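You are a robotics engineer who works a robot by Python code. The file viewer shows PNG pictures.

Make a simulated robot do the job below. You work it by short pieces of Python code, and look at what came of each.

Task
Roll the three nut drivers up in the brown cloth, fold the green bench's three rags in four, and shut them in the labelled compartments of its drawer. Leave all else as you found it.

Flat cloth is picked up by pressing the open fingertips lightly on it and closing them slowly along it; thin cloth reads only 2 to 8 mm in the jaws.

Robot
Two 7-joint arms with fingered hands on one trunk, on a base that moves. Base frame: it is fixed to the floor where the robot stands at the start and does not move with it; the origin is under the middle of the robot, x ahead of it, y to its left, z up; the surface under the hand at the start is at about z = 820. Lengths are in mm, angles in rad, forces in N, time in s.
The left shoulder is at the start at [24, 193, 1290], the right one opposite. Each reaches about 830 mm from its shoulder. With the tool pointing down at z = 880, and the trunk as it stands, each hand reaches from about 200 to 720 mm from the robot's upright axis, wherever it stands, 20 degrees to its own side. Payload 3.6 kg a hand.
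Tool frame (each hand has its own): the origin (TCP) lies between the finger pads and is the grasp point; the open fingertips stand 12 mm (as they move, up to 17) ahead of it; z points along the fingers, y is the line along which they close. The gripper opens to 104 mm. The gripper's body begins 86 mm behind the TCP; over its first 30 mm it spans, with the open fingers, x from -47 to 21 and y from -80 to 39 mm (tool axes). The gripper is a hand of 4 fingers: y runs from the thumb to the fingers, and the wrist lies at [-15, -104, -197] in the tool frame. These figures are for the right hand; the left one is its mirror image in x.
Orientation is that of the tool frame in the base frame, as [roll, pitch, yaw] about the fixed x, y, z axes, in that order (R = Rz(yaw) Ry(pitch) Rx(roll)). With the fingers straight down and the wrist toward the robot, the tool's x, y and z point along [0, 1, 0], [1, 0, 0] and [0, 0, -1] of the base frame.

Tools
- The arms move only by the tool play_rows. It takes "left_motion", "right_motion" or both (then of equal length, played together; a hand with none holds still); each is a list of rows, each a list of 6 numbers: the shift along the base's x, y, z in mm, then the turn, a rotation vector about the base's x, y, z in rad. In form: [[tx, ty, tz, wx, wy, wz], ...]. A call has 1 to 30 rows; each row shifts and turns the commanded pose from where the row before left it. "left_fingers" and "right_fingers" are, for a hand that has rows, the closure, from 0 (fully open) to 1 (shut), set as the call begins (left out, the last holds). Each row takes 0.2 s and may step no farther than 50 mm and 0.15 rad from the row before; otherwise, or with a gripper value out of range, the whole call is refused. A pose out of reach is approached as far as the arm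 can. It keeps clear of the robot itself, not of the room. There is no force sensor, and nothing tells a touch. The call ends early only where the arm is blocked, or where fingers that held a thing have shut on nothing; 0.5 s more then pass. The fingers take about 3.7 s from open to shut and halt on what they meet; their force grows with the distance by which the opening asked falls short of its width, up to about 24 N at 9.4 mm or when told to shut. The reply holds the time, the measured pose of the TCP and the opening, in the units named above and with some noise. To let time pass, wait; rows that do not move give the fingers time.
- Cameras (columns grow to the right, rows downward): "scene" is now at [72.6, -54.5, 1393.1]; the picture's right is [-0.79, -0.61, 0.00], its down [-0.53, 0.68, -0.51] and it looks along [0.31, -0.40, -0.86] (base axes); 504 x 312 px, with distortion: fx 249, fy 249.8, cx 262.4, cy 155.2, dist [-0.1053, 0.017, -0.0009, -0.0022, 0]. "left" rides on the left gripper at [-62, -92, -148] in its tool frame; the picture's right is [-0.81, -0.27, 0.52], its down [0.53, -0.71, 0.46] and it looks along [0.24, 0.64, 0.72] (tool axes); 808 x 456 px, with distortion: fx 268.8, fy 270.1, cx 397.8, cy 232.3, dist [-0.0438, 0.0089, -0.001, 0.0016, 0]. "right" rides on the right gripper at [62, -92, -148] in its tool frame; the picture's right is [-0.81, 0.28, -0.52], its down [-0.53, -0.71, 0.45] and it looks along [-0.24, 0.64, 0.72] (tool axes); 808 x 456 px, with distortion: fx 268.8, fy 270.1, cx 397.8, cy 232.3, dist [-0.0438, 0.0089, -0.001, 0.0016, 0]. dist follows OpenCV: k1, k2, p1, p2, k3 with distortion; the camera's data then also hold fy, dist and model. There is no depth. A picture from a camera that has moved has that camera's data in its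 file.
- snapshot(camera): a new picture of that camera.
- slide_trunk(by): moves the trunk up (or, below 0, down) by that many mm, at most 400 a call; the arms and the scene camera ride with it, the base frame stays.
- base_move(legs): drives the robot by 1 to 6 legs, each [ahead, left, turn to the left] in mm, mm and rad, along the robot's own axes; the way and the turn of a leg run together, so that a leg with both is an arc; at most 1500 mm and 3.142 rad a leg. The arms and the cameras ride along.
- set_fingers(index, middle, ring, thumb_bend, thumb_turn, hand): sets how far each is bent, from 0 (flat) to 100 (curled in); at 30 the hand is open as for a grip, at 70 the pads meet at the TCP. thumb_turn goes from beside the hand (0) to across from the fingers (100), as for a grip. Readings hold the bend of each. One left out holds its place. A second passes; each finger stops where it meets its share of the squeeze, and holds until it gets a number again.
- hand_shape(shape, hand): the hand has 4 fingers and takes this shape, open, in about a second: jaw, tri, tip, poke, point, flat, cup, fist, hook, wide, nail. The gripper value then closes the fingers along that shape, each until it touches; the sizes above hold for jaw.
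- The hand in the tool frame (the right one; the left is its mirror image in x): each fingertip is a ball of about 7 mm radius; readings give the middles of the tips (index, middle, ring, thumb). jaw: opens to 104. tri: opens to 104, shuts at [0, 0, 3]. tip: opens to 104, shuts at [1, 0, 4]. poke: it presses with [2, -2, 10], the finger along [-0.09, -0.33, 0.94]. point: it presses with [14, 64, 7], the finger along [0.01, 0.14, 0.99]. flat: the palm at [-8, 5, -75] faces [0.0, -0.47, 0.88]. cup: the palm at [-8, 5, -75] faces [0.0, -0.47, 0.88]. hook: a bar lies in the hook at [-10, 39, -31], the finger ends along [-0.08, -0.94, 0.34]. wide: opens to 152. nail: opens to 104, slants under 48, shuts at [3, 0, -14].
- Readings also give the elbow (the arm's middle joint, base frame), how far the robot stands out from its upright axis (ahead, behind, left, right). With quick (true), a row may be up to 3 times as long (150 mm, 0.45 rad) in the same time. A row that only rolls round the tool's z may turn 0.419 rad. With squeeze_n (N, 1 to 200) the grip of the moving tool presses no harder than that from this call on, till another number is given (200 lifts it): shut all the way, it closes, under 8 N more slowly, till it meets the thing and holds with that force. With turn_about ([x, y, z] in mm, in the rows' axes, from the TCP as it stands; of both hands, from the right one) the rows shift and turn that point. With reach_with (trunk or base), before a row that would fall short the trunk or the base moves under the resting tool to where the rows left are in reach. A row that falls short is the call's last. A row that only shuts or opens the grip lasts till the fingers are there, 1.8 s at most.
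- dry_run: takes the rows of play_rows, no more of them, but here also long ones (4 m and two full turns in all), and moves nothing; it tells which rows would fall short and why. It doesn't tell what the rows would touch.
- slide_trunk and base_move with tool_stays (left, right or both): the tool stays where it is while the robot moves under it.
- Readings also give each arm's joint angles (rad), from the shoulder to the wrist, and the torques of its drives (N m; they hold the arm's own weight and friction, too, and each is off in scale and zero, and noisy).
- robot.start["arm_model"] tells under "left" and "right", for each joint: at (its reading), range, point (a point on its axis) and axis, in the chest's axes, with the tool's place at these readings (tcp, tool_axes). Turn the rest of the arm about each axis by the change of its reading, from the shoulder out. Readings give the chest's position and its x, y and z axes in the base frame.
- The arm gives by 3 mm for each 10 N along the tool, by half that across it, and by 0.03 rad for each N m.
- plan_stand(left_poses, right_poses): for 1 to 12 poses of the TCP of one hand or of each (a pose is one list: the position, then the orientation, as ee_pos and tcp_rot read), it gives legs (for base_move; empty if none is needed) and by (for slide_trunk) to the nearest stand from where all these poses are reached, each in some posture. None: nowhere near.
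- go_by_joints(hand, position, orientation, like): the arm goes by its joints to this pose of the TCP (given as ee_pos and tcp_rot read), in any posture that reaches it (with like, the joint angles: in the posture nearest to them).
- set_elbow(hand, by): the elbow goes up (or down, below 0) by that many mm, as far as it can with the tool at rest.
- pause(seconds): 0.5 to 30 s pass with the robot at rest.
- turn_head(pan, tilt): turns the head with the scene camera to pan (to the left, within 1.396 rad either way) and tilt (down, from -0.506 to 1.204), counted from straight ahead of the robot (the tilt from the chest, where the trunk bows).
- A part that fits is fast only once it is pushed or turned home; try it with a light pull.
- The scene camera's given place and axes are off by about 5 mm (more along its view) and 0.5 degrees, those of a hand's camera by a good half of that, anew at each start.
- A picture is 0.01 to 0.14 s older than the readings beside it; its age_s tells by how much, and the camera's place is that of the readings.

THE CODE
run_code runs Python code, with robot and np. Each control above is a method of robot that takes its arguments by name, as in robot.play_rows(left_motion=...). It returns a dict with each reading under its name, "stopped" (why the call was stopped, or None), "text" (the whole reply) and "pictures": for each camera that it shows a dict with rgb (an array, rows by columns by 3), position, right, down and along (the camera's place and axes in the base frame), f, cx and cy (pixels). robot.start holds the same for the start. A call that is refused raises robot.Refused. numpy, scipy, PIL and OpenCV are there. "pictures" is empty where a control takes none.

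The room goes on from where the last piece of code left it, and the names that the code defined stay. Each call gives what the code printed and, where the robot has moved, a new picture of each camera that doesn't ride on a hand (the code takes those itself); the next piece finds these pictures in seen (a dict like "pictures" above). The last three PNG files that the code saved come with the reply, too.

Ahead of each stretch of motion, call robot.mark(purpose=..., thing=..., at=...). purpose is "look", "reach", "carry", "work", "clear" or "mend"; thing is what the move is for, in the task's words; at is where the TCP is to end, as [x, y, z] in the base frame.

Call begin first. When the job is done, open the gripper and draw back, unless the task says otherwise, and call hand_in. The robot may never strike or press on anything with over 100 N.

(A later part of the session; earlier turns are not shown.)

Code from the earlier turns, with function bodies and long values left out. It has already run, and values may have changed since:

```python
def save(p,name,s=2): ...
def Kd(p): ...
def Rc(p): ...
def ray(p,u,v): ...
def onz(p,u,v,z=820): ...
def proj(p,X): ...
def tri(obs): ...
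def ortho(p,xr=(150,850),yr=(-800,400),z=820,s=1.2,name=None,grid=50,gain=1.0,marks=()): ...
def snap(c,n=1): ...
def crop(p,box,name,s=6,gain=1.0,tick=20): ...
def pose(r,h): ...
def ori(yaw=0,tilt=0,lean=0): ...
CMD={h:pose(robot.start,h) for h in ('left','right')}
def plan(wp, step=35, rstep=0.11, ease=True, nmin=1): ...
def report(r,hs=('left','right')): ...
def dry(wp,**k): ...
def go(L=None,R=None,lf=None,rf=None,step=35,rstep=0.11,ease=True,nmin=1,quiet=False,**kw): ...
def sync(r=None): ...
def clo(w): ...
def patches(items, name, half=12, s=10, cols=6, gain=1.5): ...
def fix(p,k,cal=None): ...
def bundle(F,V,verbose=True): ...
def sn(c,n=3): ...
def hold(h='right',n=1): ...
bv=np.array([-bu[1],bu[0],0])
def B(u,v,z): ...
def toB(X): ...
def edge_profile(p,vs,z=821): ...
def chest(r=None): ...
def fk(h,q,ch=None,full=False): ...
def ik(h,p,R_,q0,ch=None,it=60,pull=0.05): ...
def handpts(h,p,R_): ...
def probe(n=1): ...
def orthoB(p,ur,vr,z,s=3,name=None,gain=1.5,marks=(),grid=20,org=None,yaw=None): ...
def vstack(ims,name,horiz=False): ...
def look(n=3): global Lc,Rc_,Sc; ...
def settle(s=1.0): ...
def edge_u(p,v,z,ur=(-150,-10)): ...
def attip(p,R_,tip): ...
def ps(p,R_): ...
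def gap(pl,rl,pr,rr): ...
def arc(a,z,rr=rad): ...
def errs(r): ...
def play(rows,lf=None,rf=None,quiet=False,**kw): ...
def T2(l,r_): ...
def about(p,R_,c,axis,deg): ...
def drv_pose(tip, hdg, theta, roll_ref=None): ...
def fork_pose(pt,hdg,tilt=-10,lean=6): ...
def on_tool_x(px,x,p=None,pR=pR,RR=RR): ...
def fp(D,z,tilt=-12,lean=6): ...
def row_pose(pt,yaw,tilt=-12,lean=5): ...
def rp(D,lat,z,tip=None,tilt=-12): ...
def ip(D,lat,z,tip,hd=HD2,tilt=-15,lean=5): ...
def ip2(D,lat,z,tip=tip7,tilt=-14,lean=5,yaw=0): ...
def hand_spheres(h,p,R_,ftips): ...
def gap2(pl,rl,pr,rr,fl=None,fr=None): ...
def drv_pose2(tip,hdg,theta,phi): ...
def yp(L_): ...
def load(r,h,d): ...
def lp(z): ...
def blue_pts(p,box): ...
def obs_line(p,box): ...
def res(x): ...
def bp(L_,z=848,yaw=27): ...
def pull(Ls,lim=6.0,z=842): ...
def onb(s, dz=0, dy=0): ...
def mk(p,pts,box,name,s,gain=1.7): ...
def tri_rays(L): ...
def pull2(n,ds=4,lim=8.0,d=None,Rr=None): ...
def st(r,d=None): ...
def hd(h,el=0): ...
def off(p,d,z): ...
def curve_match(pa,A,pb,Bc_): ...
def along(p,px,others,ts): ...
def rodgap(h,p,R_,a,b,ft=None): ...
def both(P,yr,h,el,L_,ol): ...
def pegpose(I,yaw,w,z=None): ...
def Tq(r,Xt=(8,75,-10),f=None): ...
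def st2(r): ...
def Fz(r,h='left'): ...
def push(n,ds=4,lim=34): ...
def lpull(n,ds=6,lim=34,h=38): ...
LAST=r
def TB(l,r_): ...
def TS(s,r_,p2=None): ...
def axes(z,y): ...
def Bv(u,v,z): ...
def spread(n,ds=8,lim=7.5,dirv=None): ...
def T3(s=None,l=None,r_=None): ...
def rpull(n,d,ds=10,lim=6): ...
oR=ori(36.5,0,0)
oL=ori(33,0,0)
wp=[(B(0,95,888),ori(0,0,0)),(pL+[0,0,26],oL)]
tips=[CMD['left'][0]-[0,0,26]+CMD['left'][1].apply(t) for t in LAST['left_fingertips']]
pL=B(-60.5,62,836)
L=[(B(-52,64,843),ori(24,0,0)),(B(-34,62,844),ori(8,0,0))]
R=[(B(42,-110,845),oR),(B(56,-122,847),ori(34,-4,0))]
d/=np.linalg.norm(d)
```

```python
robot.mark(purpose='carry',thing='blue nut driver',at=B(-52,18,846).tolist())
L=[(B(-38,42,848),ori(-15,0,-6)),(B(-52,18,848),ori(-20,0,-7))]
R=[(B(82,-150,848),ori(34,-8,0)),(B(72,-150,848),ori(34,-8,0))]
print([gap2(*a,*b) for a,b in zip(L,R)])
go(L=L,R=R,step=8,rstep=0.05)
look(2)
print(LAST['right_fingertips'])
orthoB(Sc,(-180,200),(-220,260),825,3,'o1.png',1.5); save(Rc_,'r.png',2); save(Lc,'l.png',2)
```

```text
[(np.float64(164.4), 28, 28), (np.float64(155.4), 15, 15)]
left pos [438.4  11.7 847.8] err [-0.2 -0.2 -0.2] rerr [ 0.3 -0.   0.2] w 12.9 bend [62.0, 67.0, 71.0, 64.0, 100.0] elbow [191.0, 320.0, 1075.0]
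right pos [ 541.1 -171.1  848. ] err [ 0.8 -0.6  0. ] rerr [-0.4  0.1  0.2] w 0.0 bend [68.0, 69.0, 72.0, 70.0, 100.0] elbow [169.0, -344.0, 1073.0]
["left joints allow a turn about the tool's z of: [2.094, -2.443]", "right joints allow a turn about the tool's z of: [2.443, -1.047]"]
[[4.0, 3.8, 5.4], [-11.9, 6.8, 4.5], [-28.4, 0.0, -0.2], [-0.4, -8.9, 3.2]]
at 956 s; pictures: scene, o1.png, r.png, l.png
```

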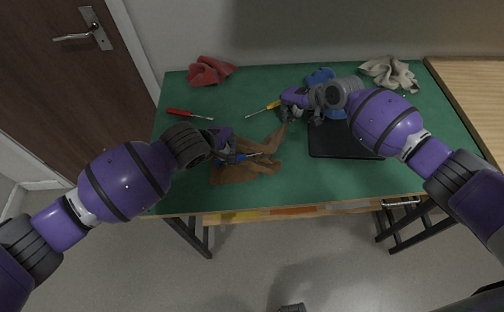

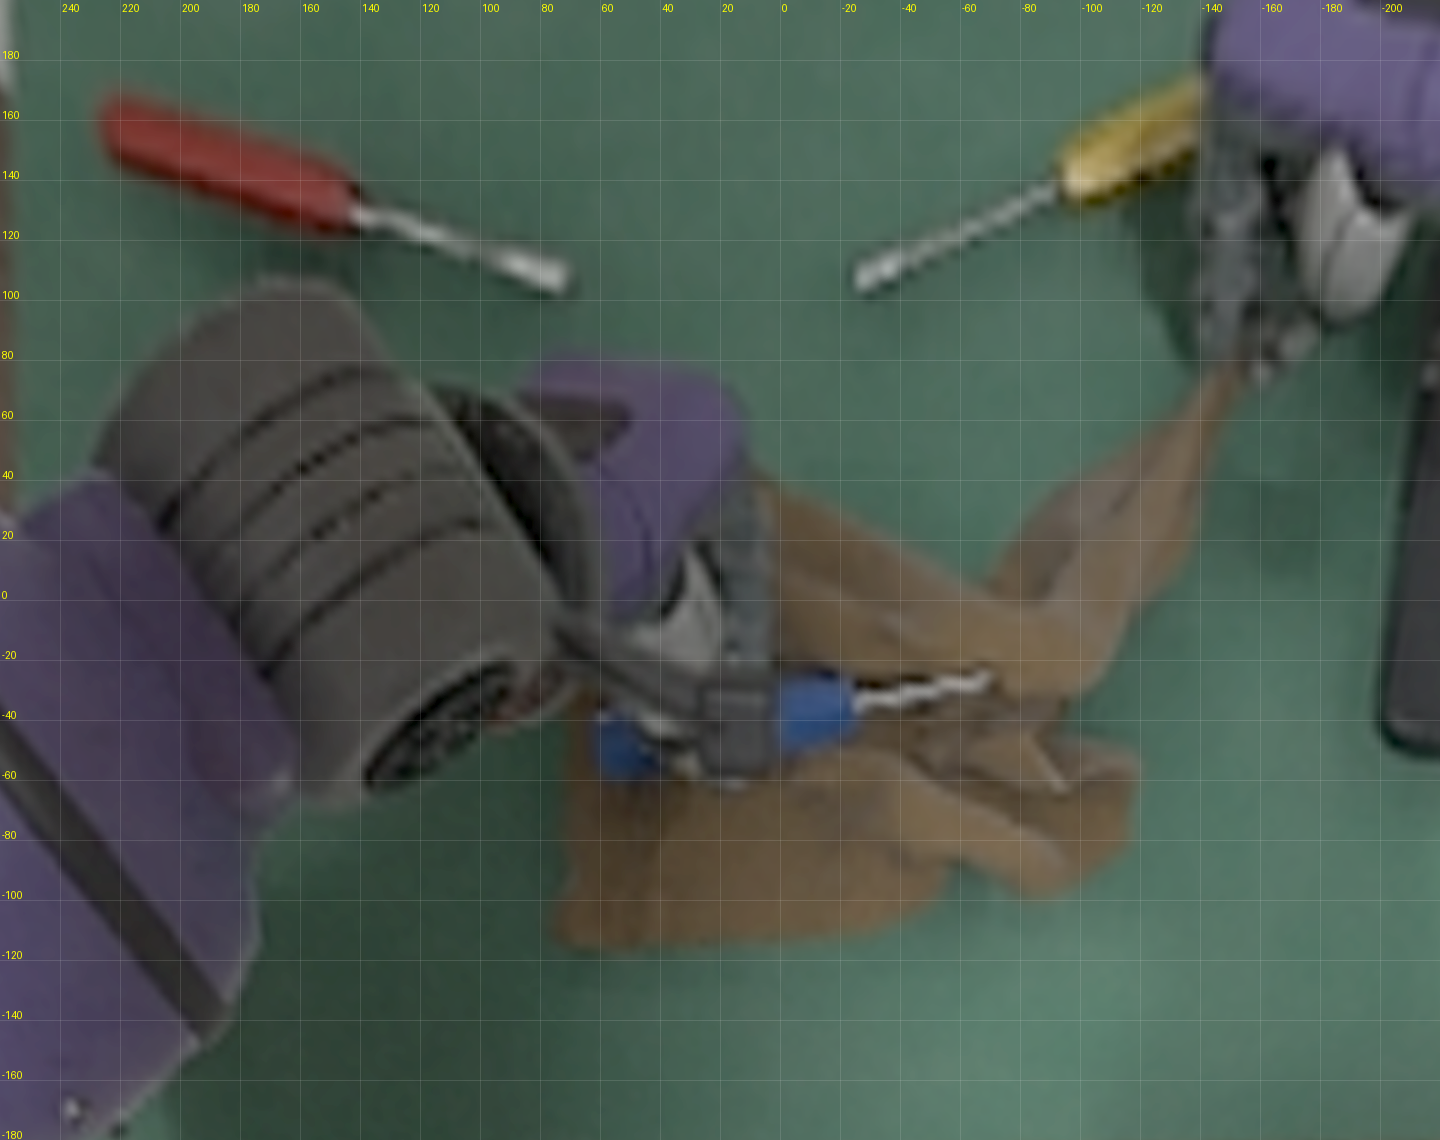

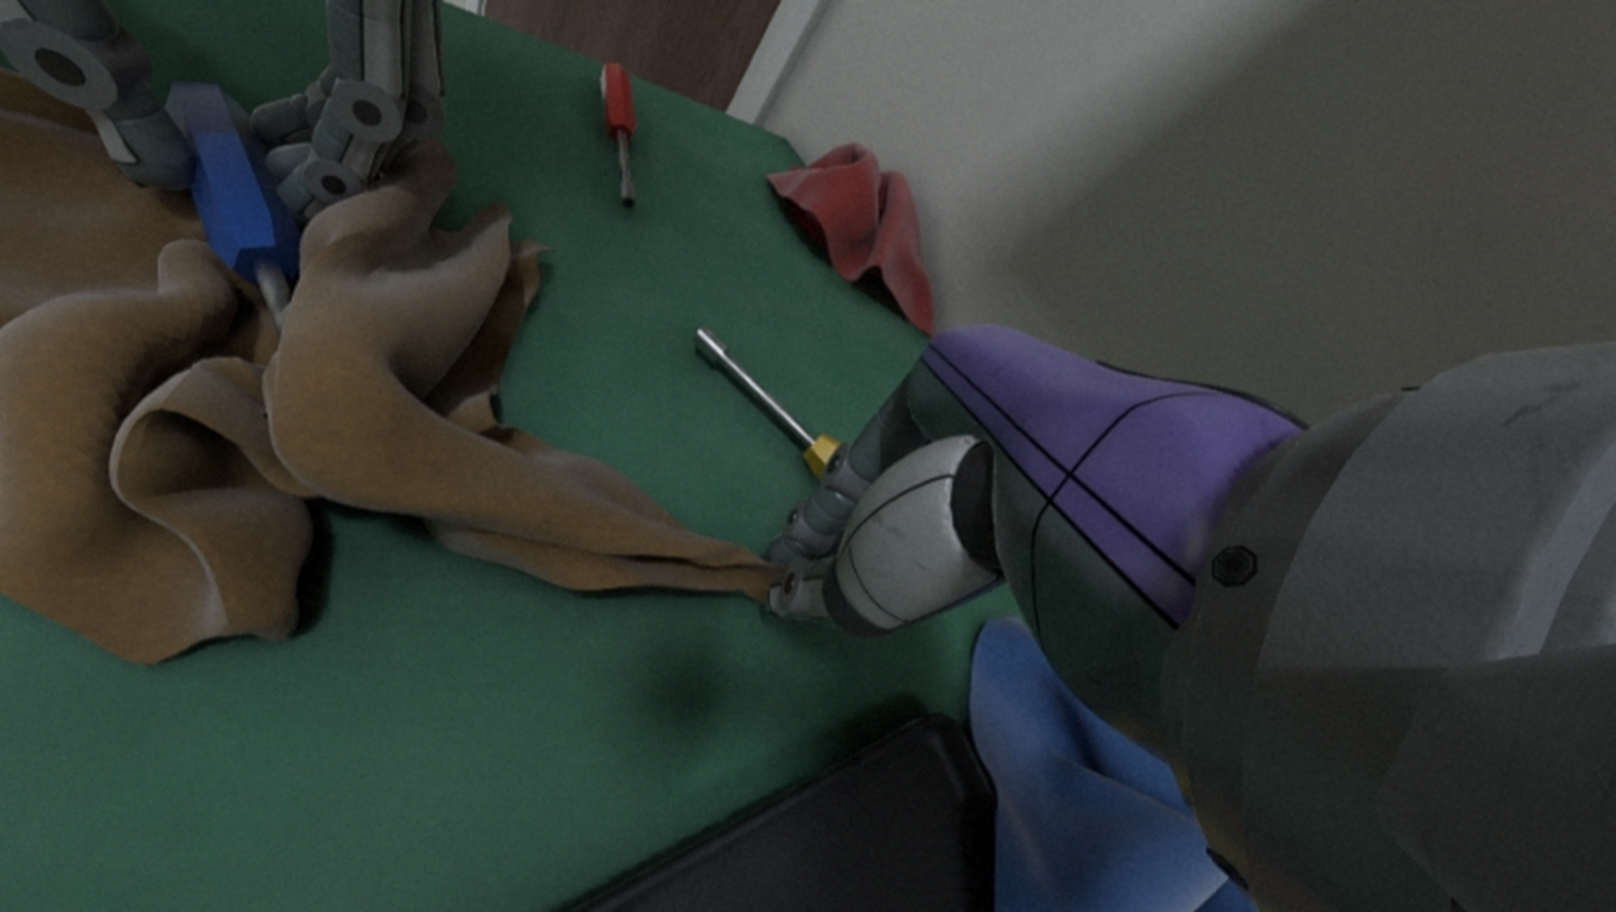

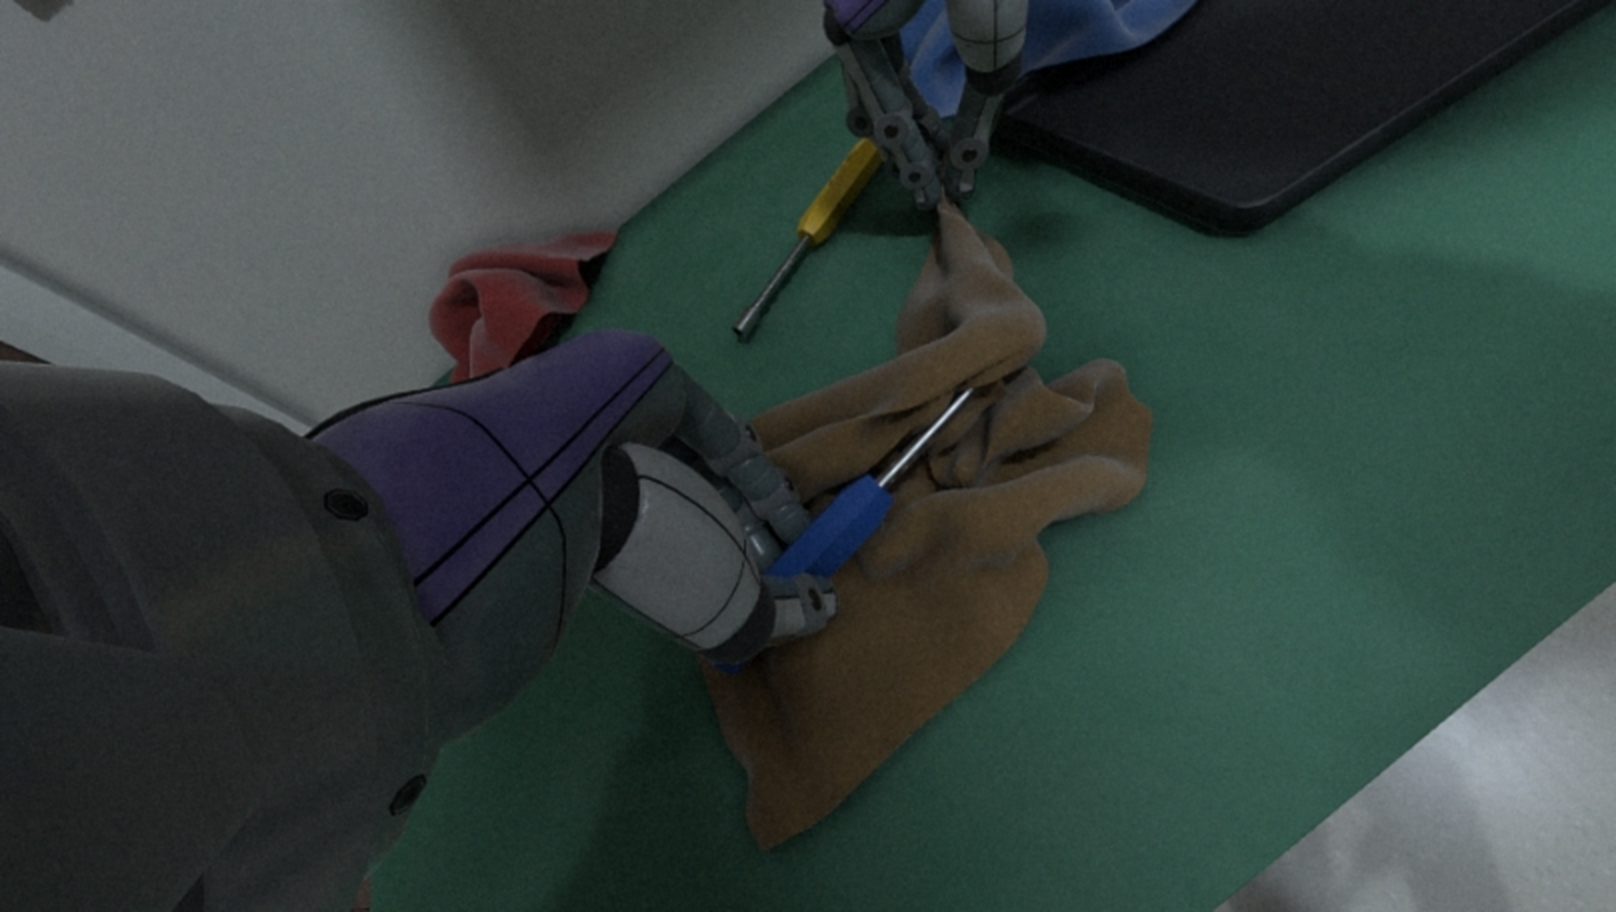

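```python
robot.mark(purpose='carry',thing='blue nut driver',at=B(-48,30,837).tolist())
go(L=[(B(-50,28,843),ori(-24,0,-3)),(B(-48,32,837),ori(-26,0,0))],R=[(B(72,-146,852),ori(34,-8,0)),(B(72,-142,856),ori(34,-8,0))],step=6,rstep=0.05)
robot.mark(purpose='clear',thing='blue nut driver',at=B(-48,32,885).tolist())
play(hold('left',1),lf=clo(33),quiet=True)
go(L=[(B(-48,33,862),ori(-26,0,0)),(B(-20,60,895),ori(-34,0,0)),(B(20,95,895),ori(-45,0,0))],step=[12,25,25])
look(2)
orthoB(Sc,(-180,200),(-220,260),825,3,'o1.png',1.5); save(Rc_,'r.png',2); save(Lc,'l.png',2)
```

```text
left pos [445.1  25.2 838.1] err [ 0.7 -0.   1.1] rerr [ 0.2 -0.1  0.3] w 13.2 bend [62.0, 67.0, 71.0, 64.0, 100.0] elbow [200.0, 321.0, 1083.0]
right pos [ 541.3 -163.4  855.9] err [ 0.  -0.8 -0.1] rerr [-0.4  0.2  0.2] w 0.0 bend [68.0, 69.0, 72.0, 70.0, 100.0] elbow [171.0, -344.0, 1073.0]
["left joints allow a turn about the tool's z of: [1.92, -2.443]", "right joints allow a turn about the tool's z of: [2.618, -1.047]"]
left pos [519.3  79.2 895.6] err [-0.5  0.1  0.6] rerr [-0.   0.3  0.2] w 33.3 bend [58.0, 58.0, 58.0, 57.0, 100.0] elbow [236.0, 343.0, 1146.0]
["left joints allow a turn about the tool's z of: [1.047, -2.443]"]
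at 960 s; pictures: scene, o1.png, r.png, l.png
```

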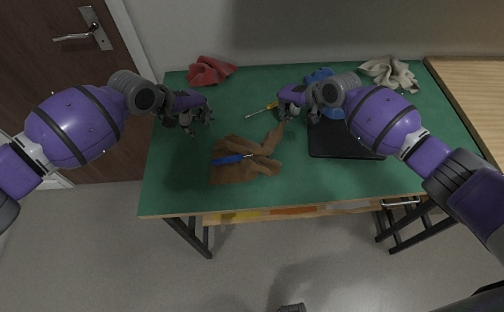

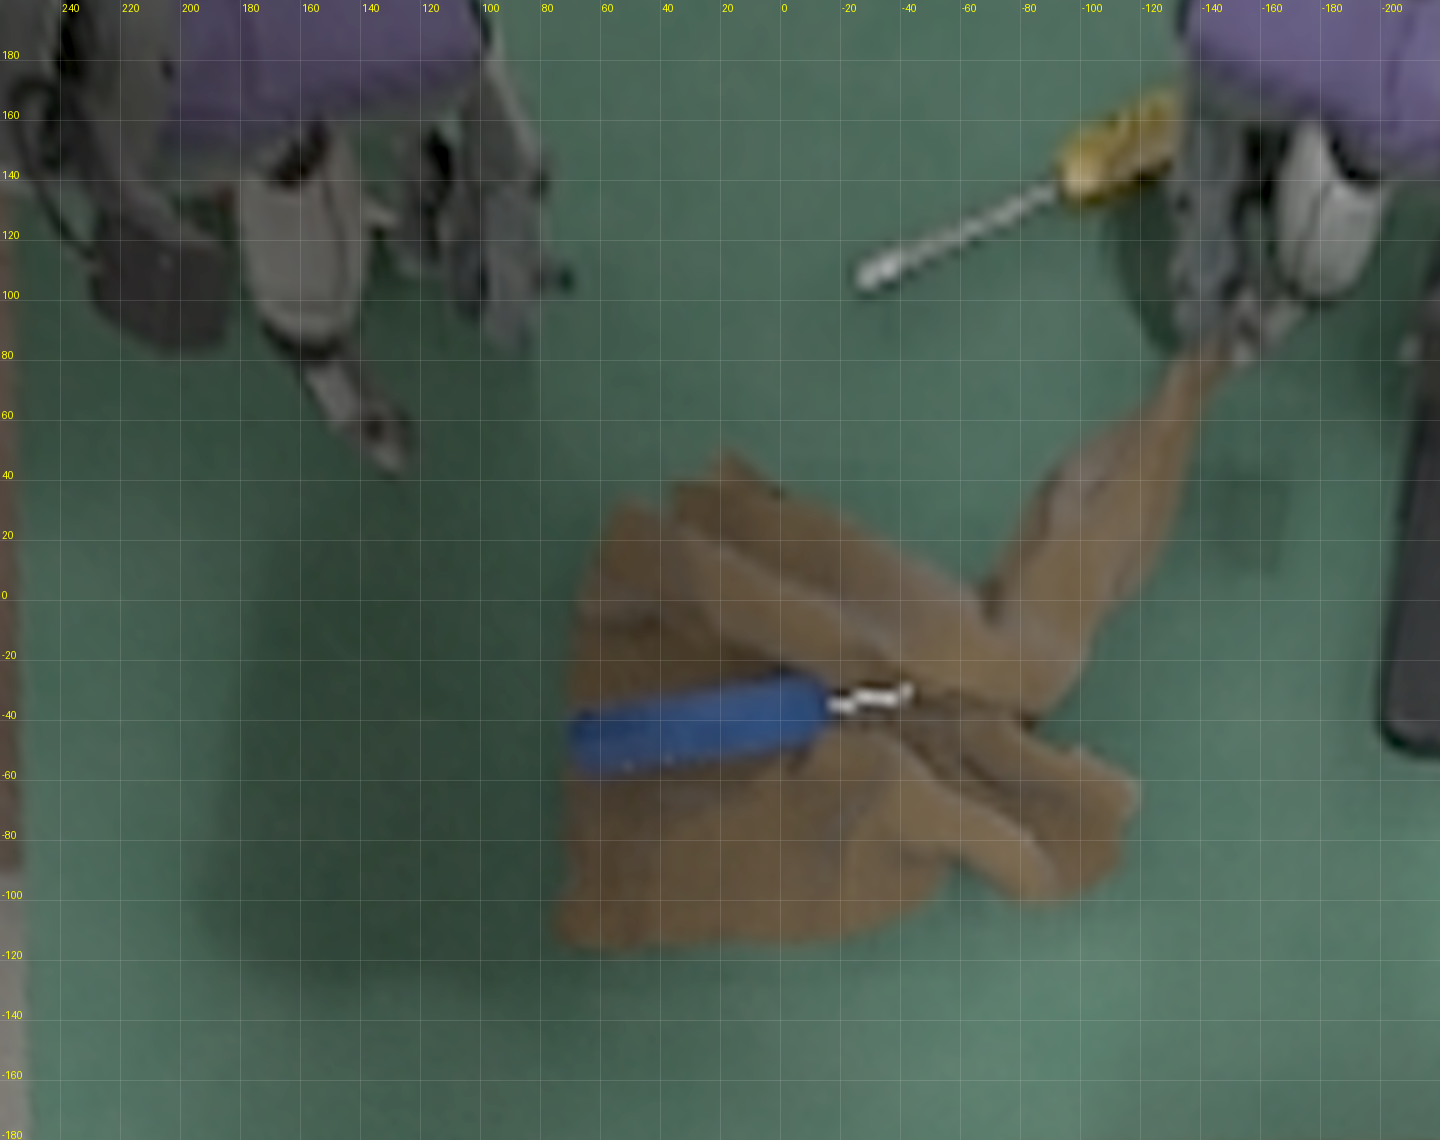

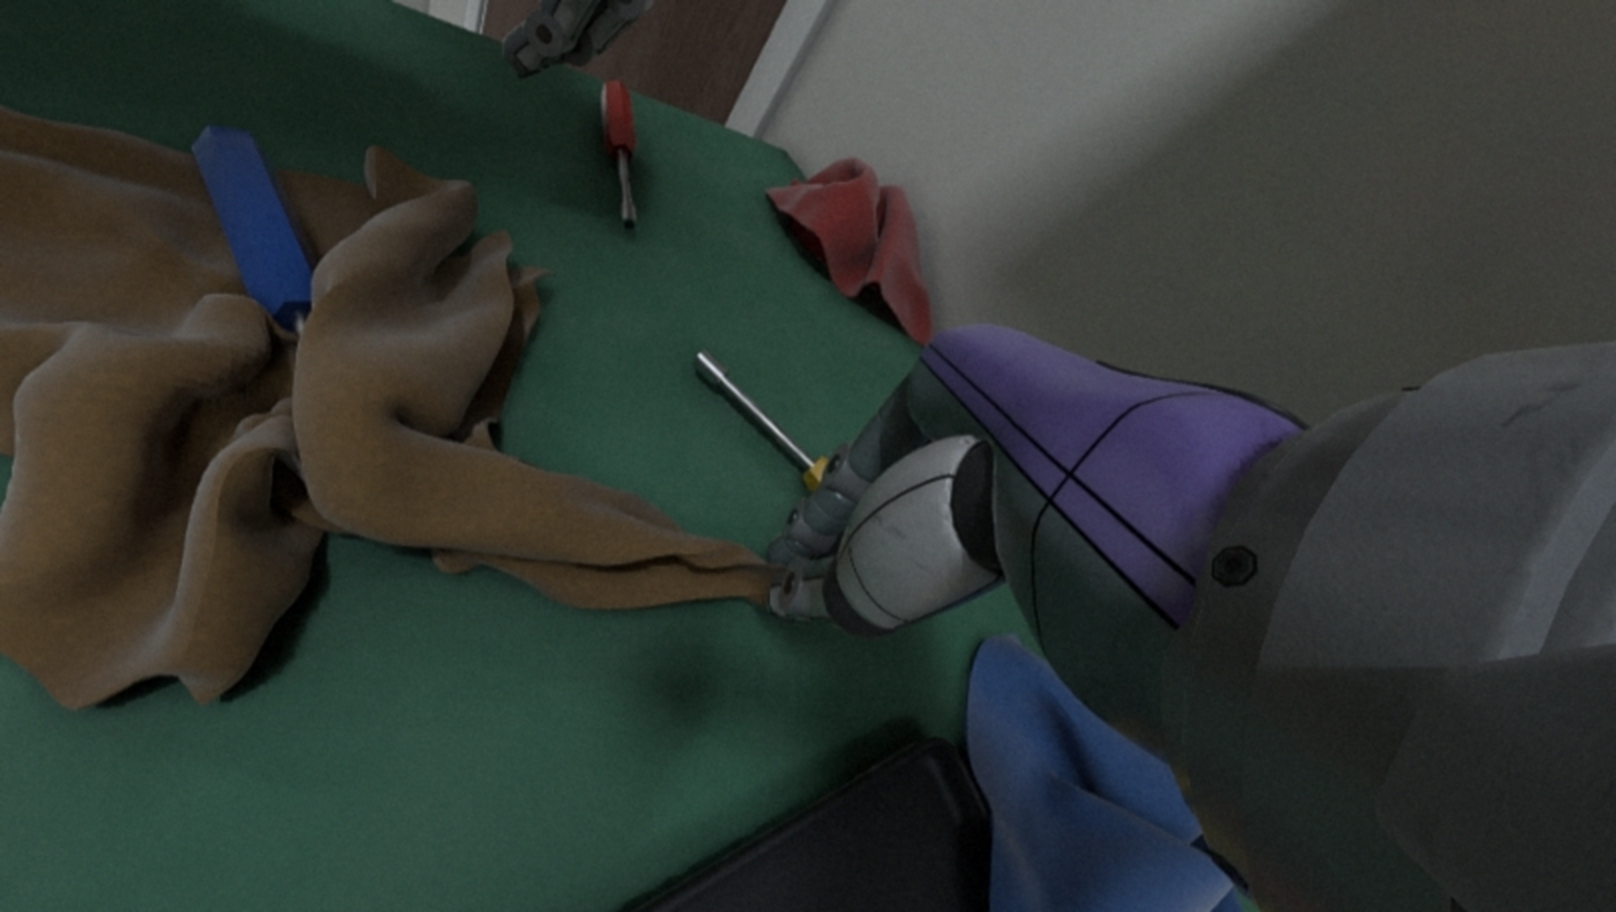

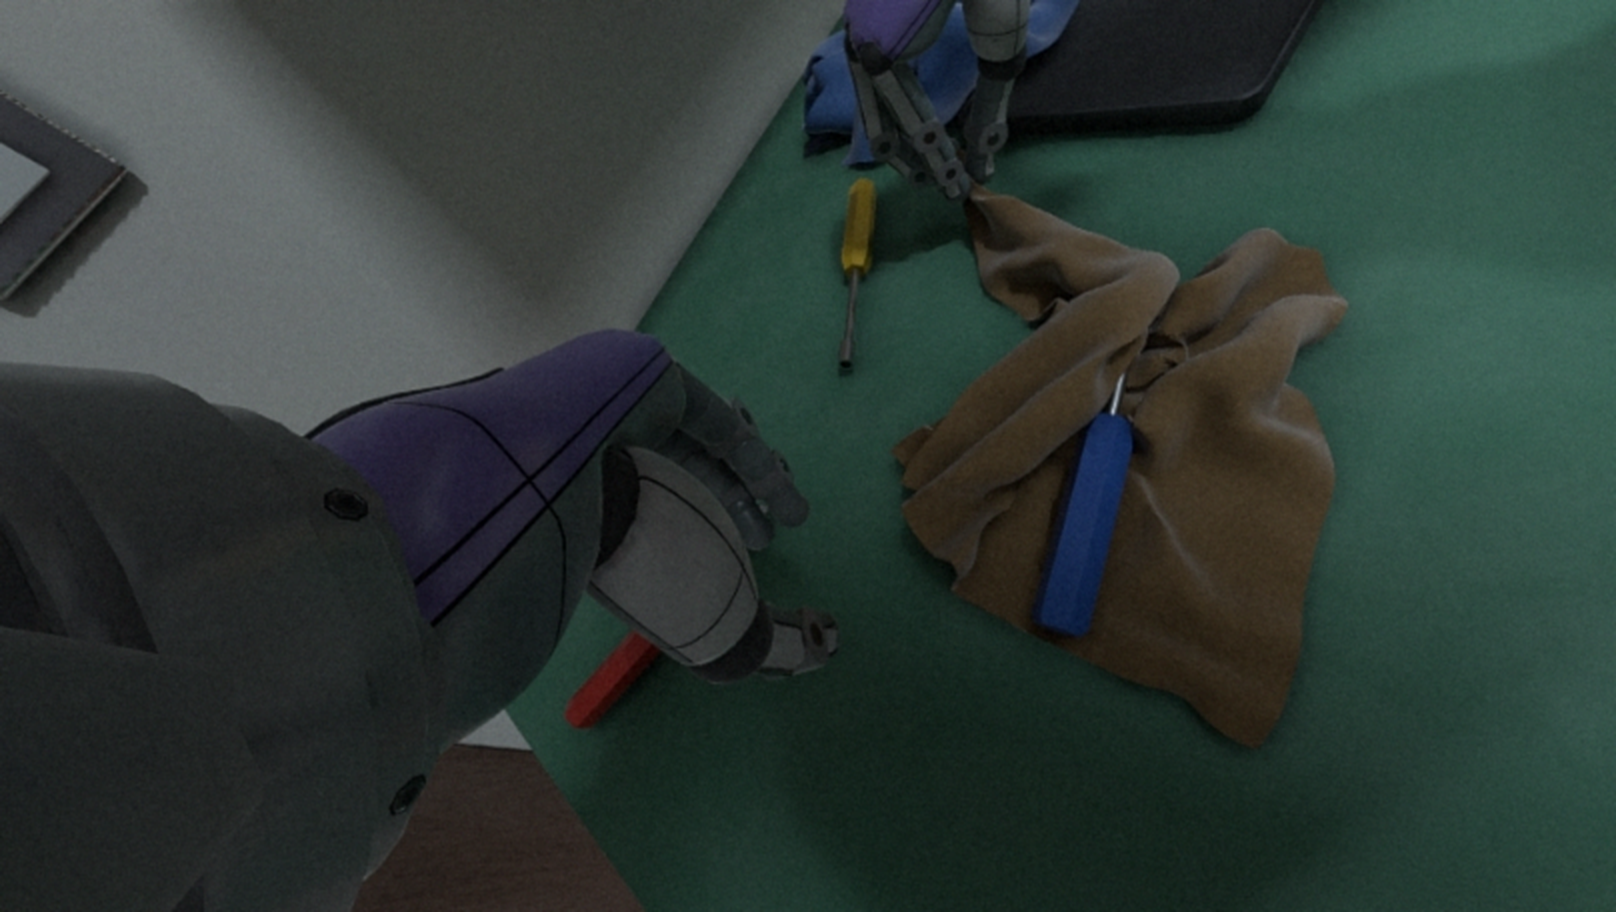

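```python
print(T3(None,(446.5,228),(276,135.5)))
print(T3(None,(451.5,242),(253,117)))
print(T3(None,(452.5,255),(235,93)))
crop(Lc,(430,140,600,320),'l.png',6,1.9); crop(Rc_,(130,60,300,240),'r.png',6,1.9)
orthoB(Lc,(-130,80),(-140,100),830,5,'o2.png',1.9)
```

```text
(array([ 45.,  21., 831.]), array([1.2, 1.2]), 101)
(array([ 29.,  34., 836.]), array([0.7, 0.7]), 85)
(array([ 17.,  48., 846.]), array([0.8, 0.8]), 68)
at 960 s; pictures: l.png, r.png, o2.png
```

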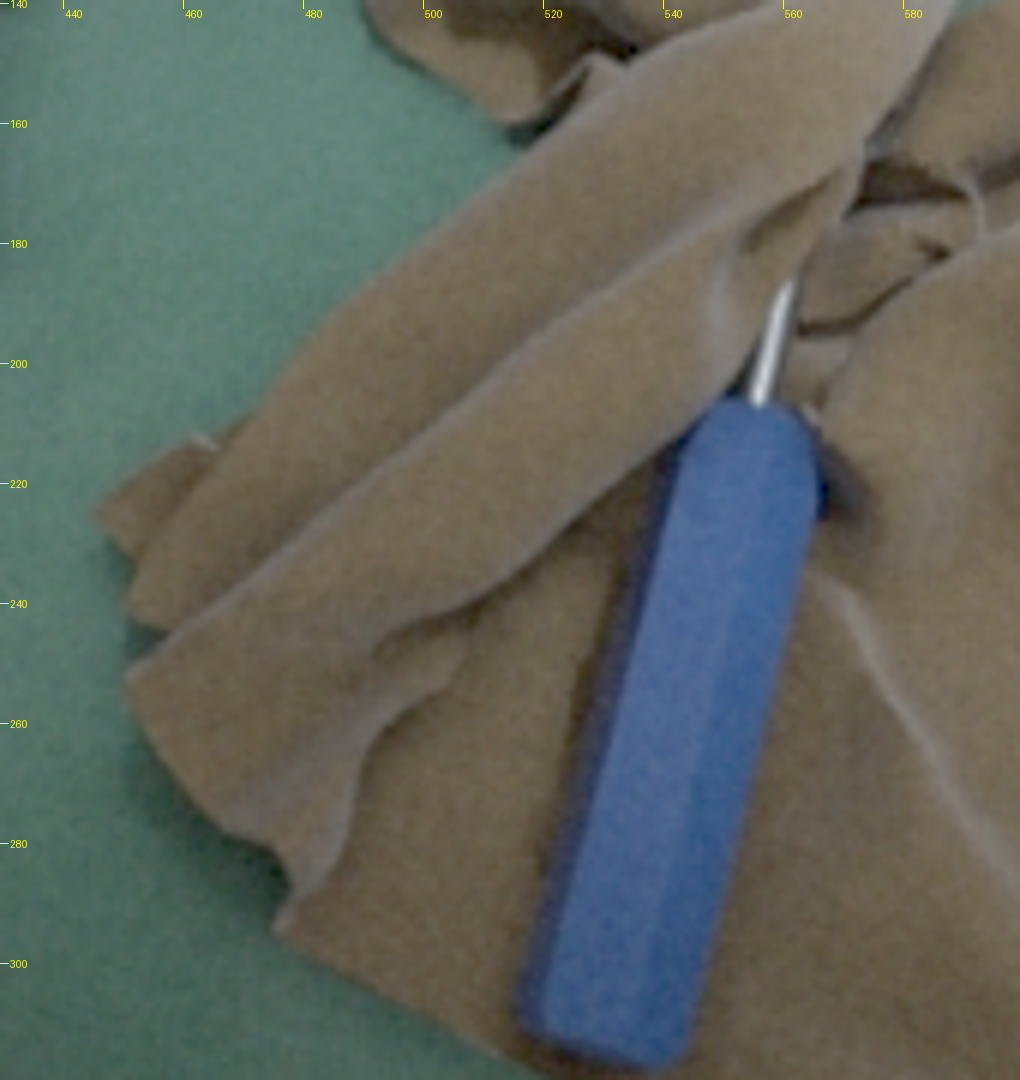

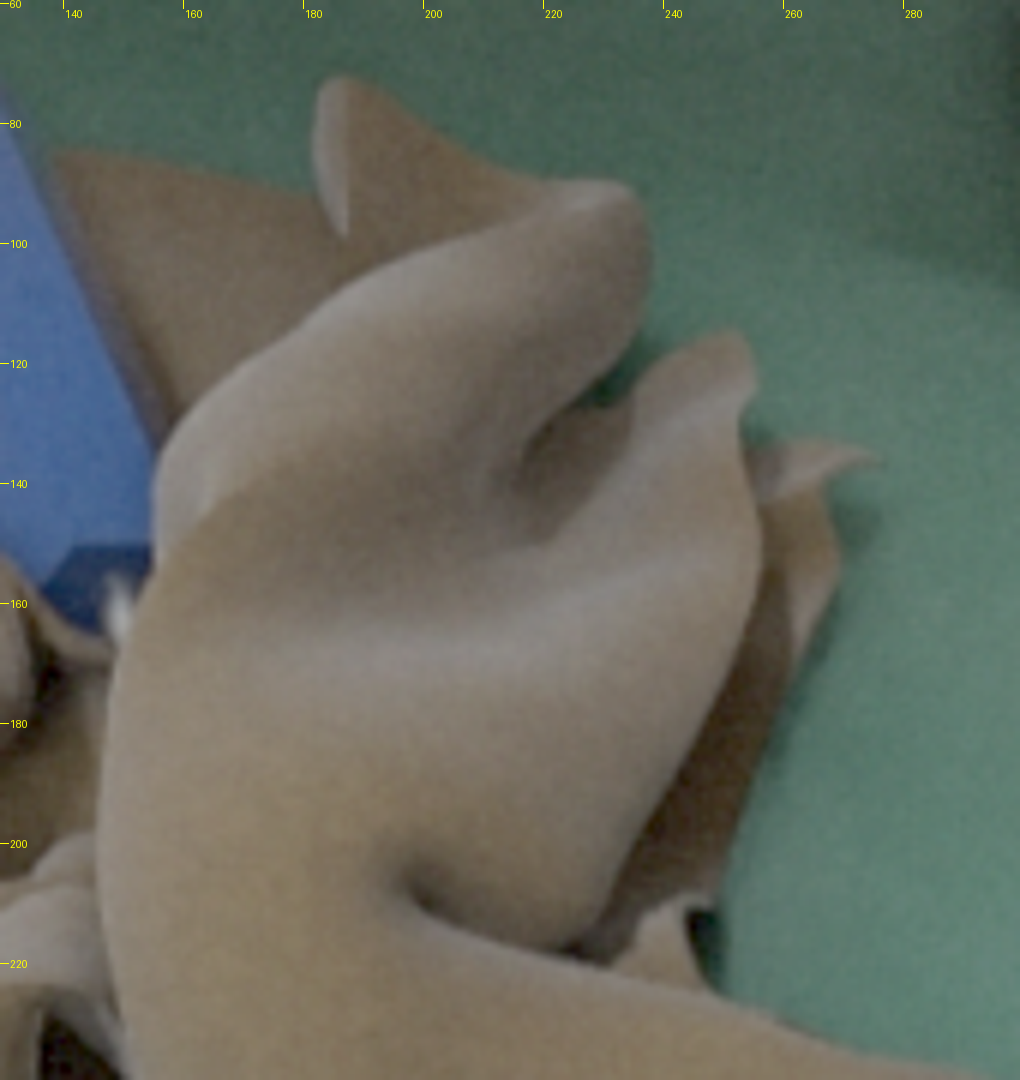

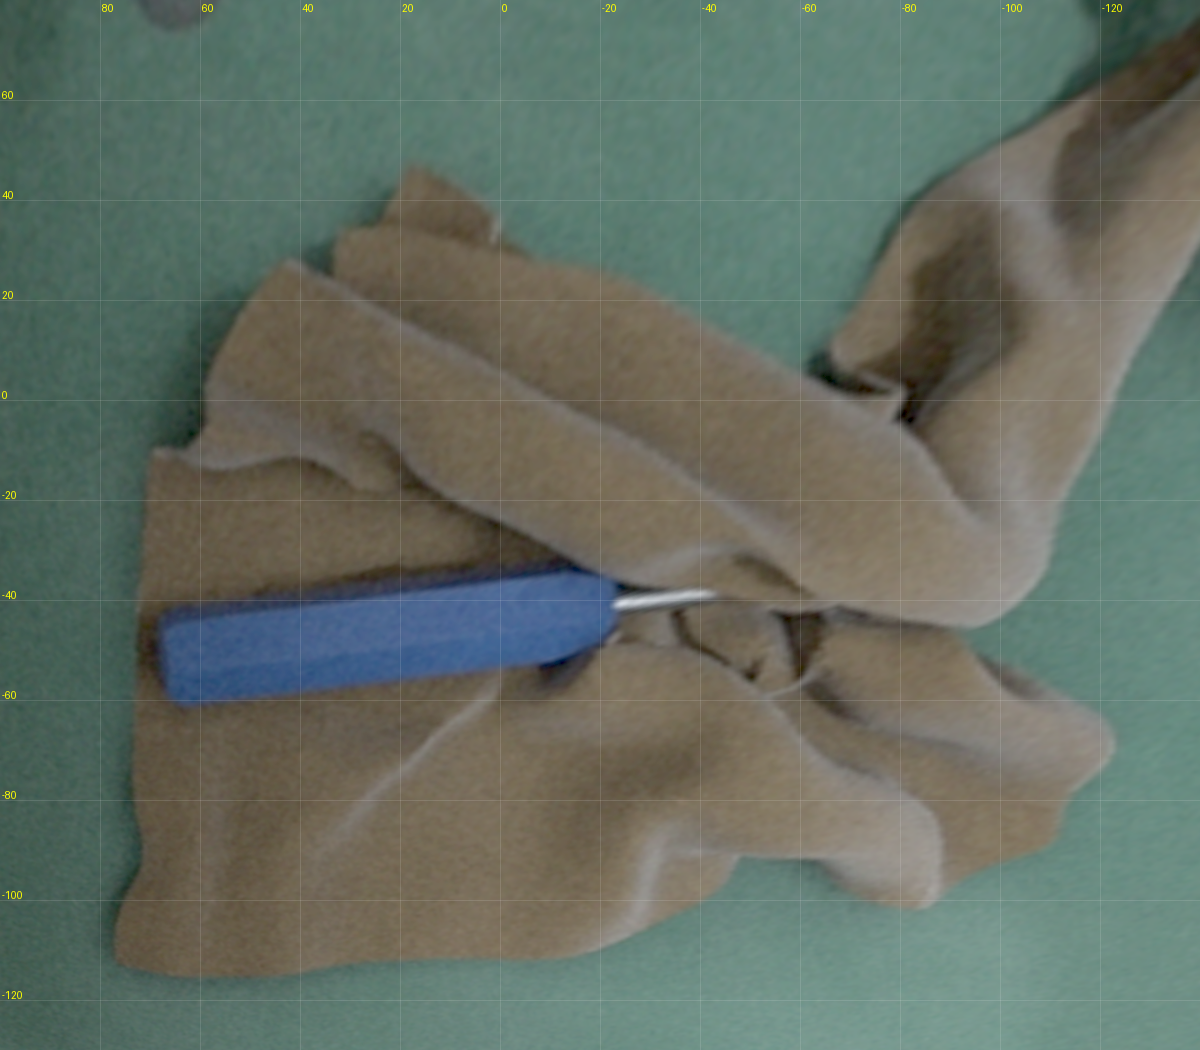

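```python
pL=B(1,27,836); oL=ori(-33,0,0)
print(gap2(pL,oL,*CMD['right']))
robot.mark(purpose='reach',thing='brown cloth',at=pL.tolist())
go(L=[(B(6,45,885),ori(-36,0,0)),(pL+[0,0,28],oL),(pL+[0,0,10],oL),(pL,oL)],lf=clo(37),step=[25,18,10,6])
look(1); crop(Lc,(340,180,560,380),'l.png',5,1.9)
robot.mark(purpose='work',thing='brown cloth',at=pL.tolist())
r=play(hold('left',5),lf=1.0,squeeze_n=18)
go(L=[(pL+[0,0,12]+bv*8,oL)],step=8)
look(2); print(LAST['left_fingertips'])
save(Rc_,'r.png',2); save(Lc,'l2.png',2)
```

```text
(np.float64(121.9), 15, 15)
left pos [492.3  14.6 836.3] err [-0.   0.5  0.3] rerr [ 0.2 -0.   0.1] w 36.4 bend [56.0, 56.0, 56.0, 56.0, 100.0] elbow [227.0, 296.0, 1098.0]
["left joints allow a turn about the tool's z of: [1.222, -1.92]"]
left pos [492.   14.8 836.9] err [-0.3  0.7  0.9] rerr [0.3 0.1 0.1] w 0.0 bend [70.0, 70.0, 72.0, 70.0, 100.0] elbow [227.0, 296.0, 1098.0]
["left joints allow a turn about the tool's z of: [1.222, -1.92]"]
left pos [492.6  22.  848.6] err [-0.7  0.   0.6] rerr [ 0.2 -0.   0.1] w 0.0 bend [69.0, 70.0, 72.0, 70.0, 100.0] elbow [227.0, 305.0, 1103.0]
["left joints allow a turn about the tool's z of: [1.222, -2.094]"]
[[-5.9, 2.5, 4.0], [9.9, 5.5, 4.6], [28.0, 0.6, 0.7], [4.8, -6.6, 3.3]]
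at 967 s; pictures: scene, l.png, r.png, l2.png
```

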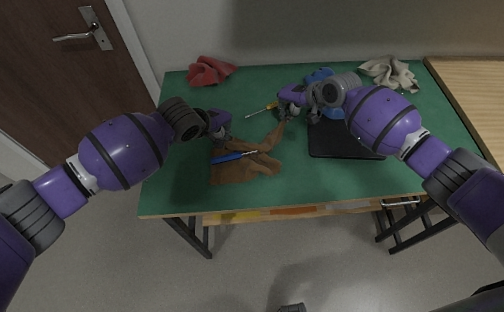

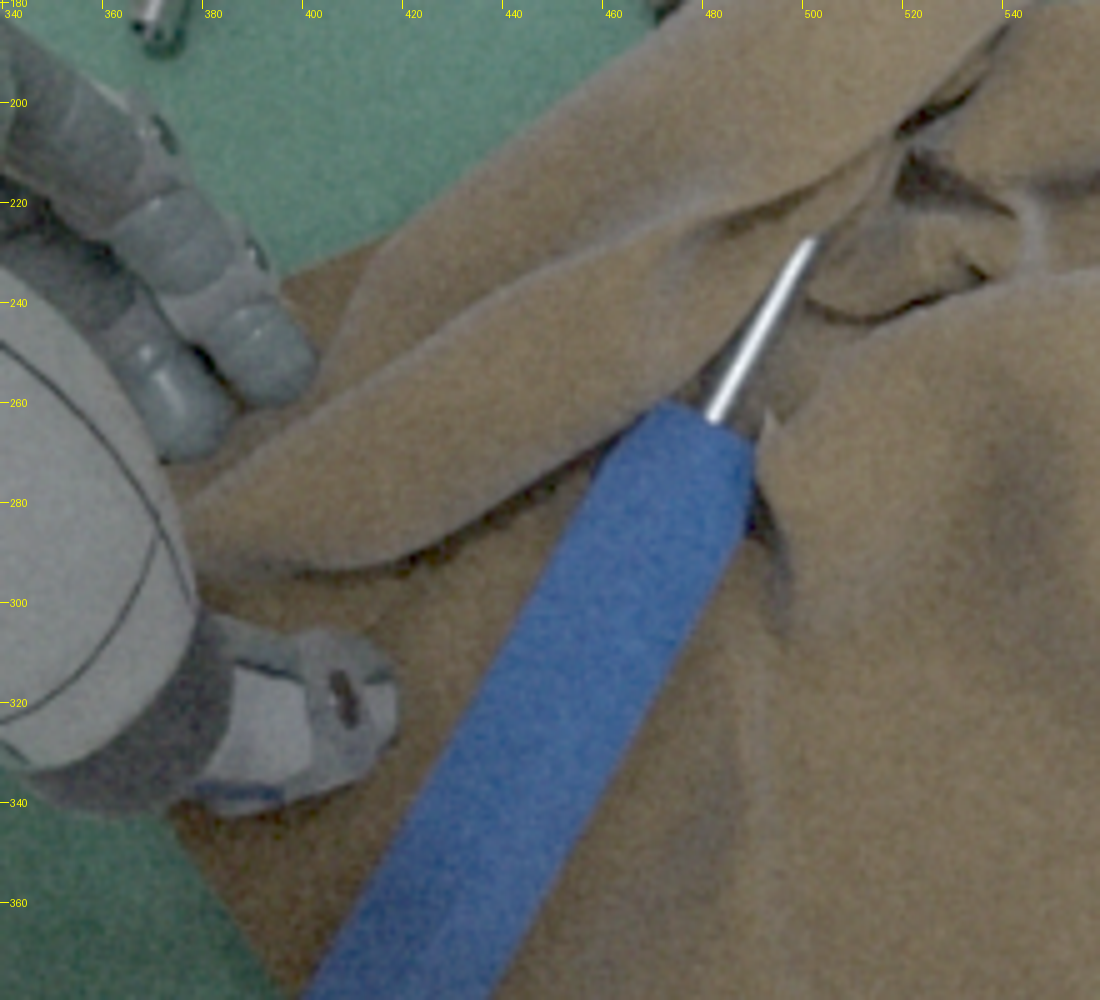

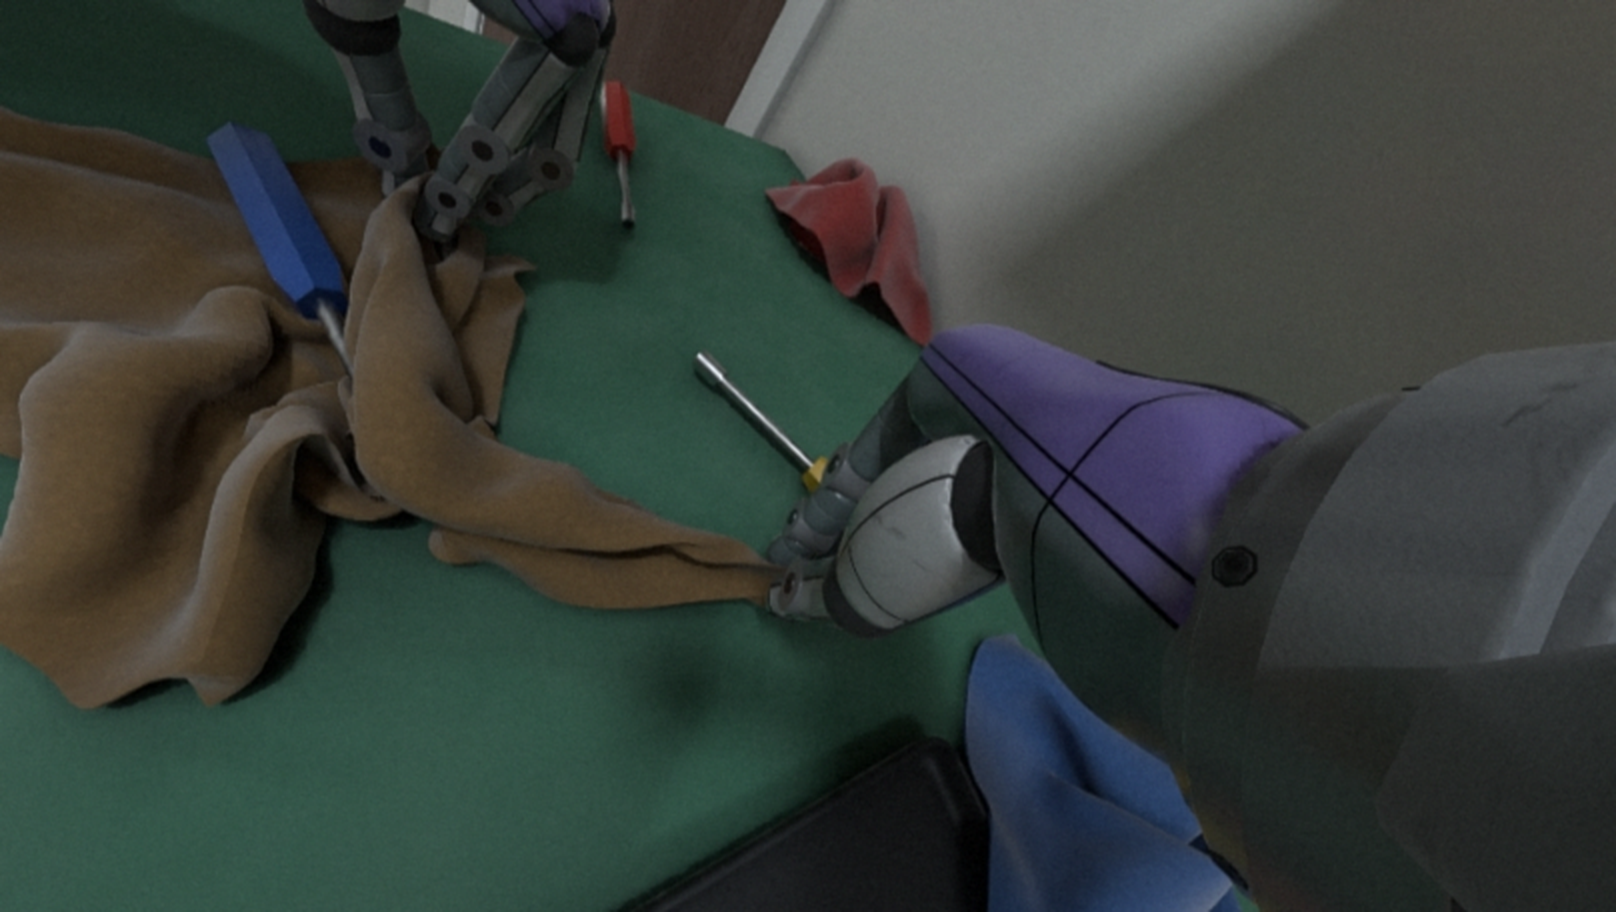

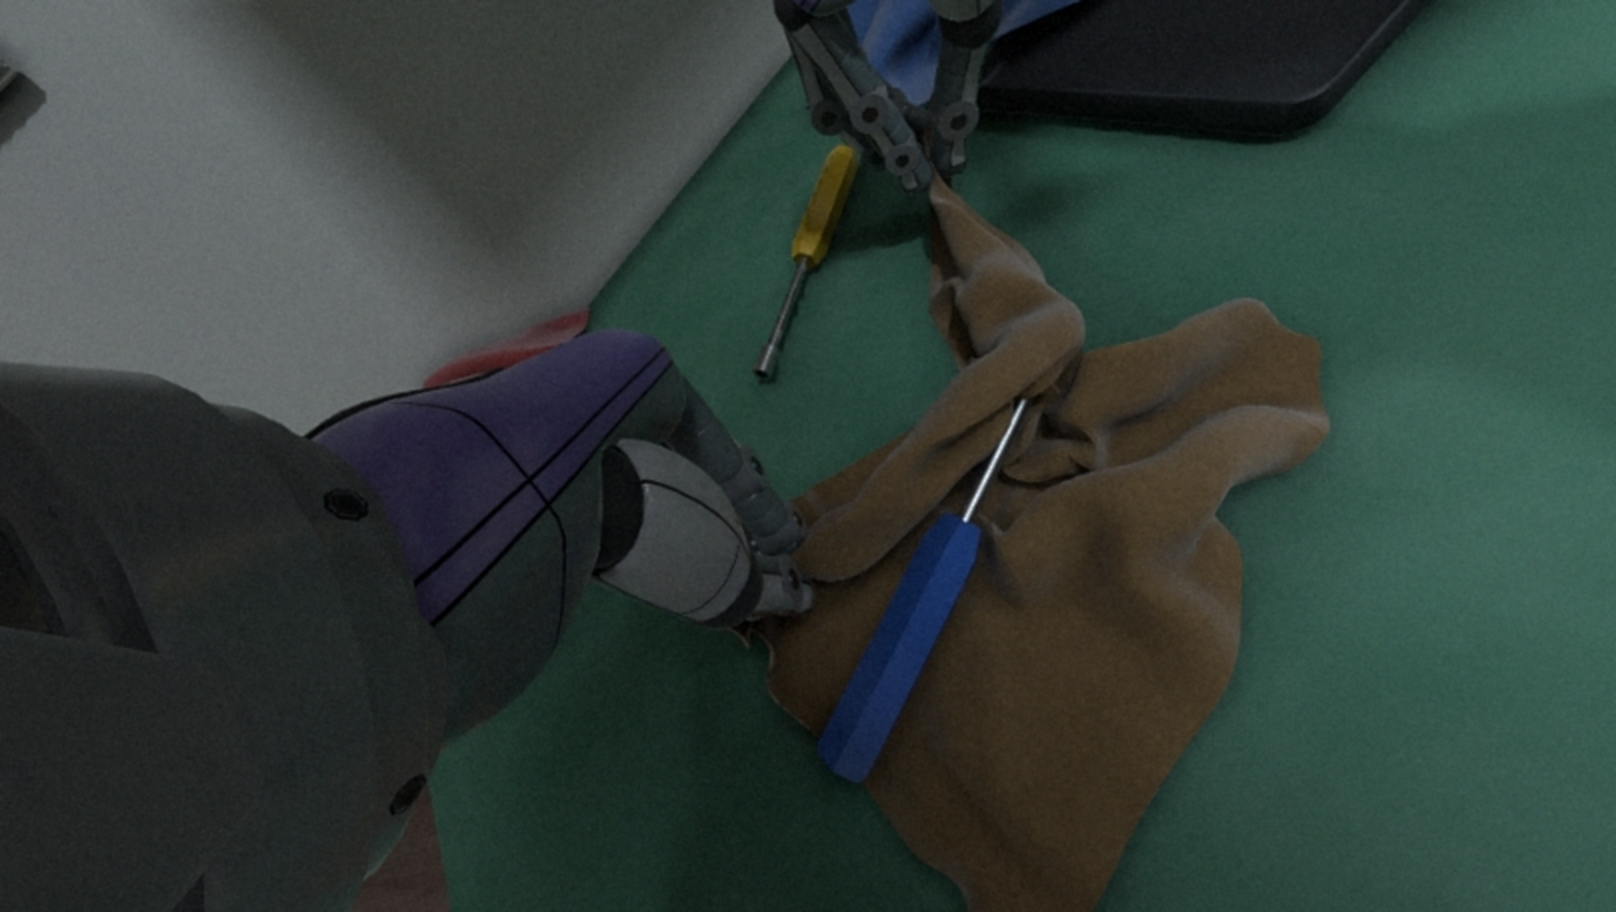

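```python
robot.mark(purpose='work',thing='brown cloth',at=B(5,85,852).tolist())
go(L=[(B(4,55,852),ori(-28,0,0)),(B(6,72,852),ori(-24,0,0))],step=9)
spread(3,7,2.5)
look(2); print(LAST['left_fingertips'],LAST['right_fingertips'])
orthoB(Sc,(-180,200),(-220,260),825,3,'o1.png',1.5); save(Rc_,'r.png',2); save(Lc,'l.png',2)
```

```text
left pos [502.7  58.2 852.5] err [-0.3  0.1  0.5] rerr [0.1 0.  0.2] w 0.0 bend [70.0, 70.0, 72.0, 70.0, 100.0] elbow [220.0, 322.0, 1105.0]
["left joints allow a turn about the tool's z of: [1.396, -2.094]"]
D 231.8 err -0.8 [70.0, 70.0, 72.0, 70.0] [68.0, 69.0, 72.0, 70.0] None
D 238.0 err 0.0 [70.0, 70.0, 72.0, 70.0] [68.0, 69.0, 72.0, 70.0] None
D 245.3 err -0.3 [69.0, 70.0, 72.0, 70.0] [68.0, 69.0, 72.0, 70.0] None
[[-5.9, 2.5, 4.0], [10.0, 5.7, 5.2], [28.0, 0.6, 0.7], [4.8, -6.6, 3.3]] [[4.0, 3.8, 5.4], [-11.9, 6.8, 4.5], [-28.4, 0.0, -0.2], [-0.4, -8.9, 3.2]]
at 970 s; pictures: scene, o1.png, r.png, l.png
```

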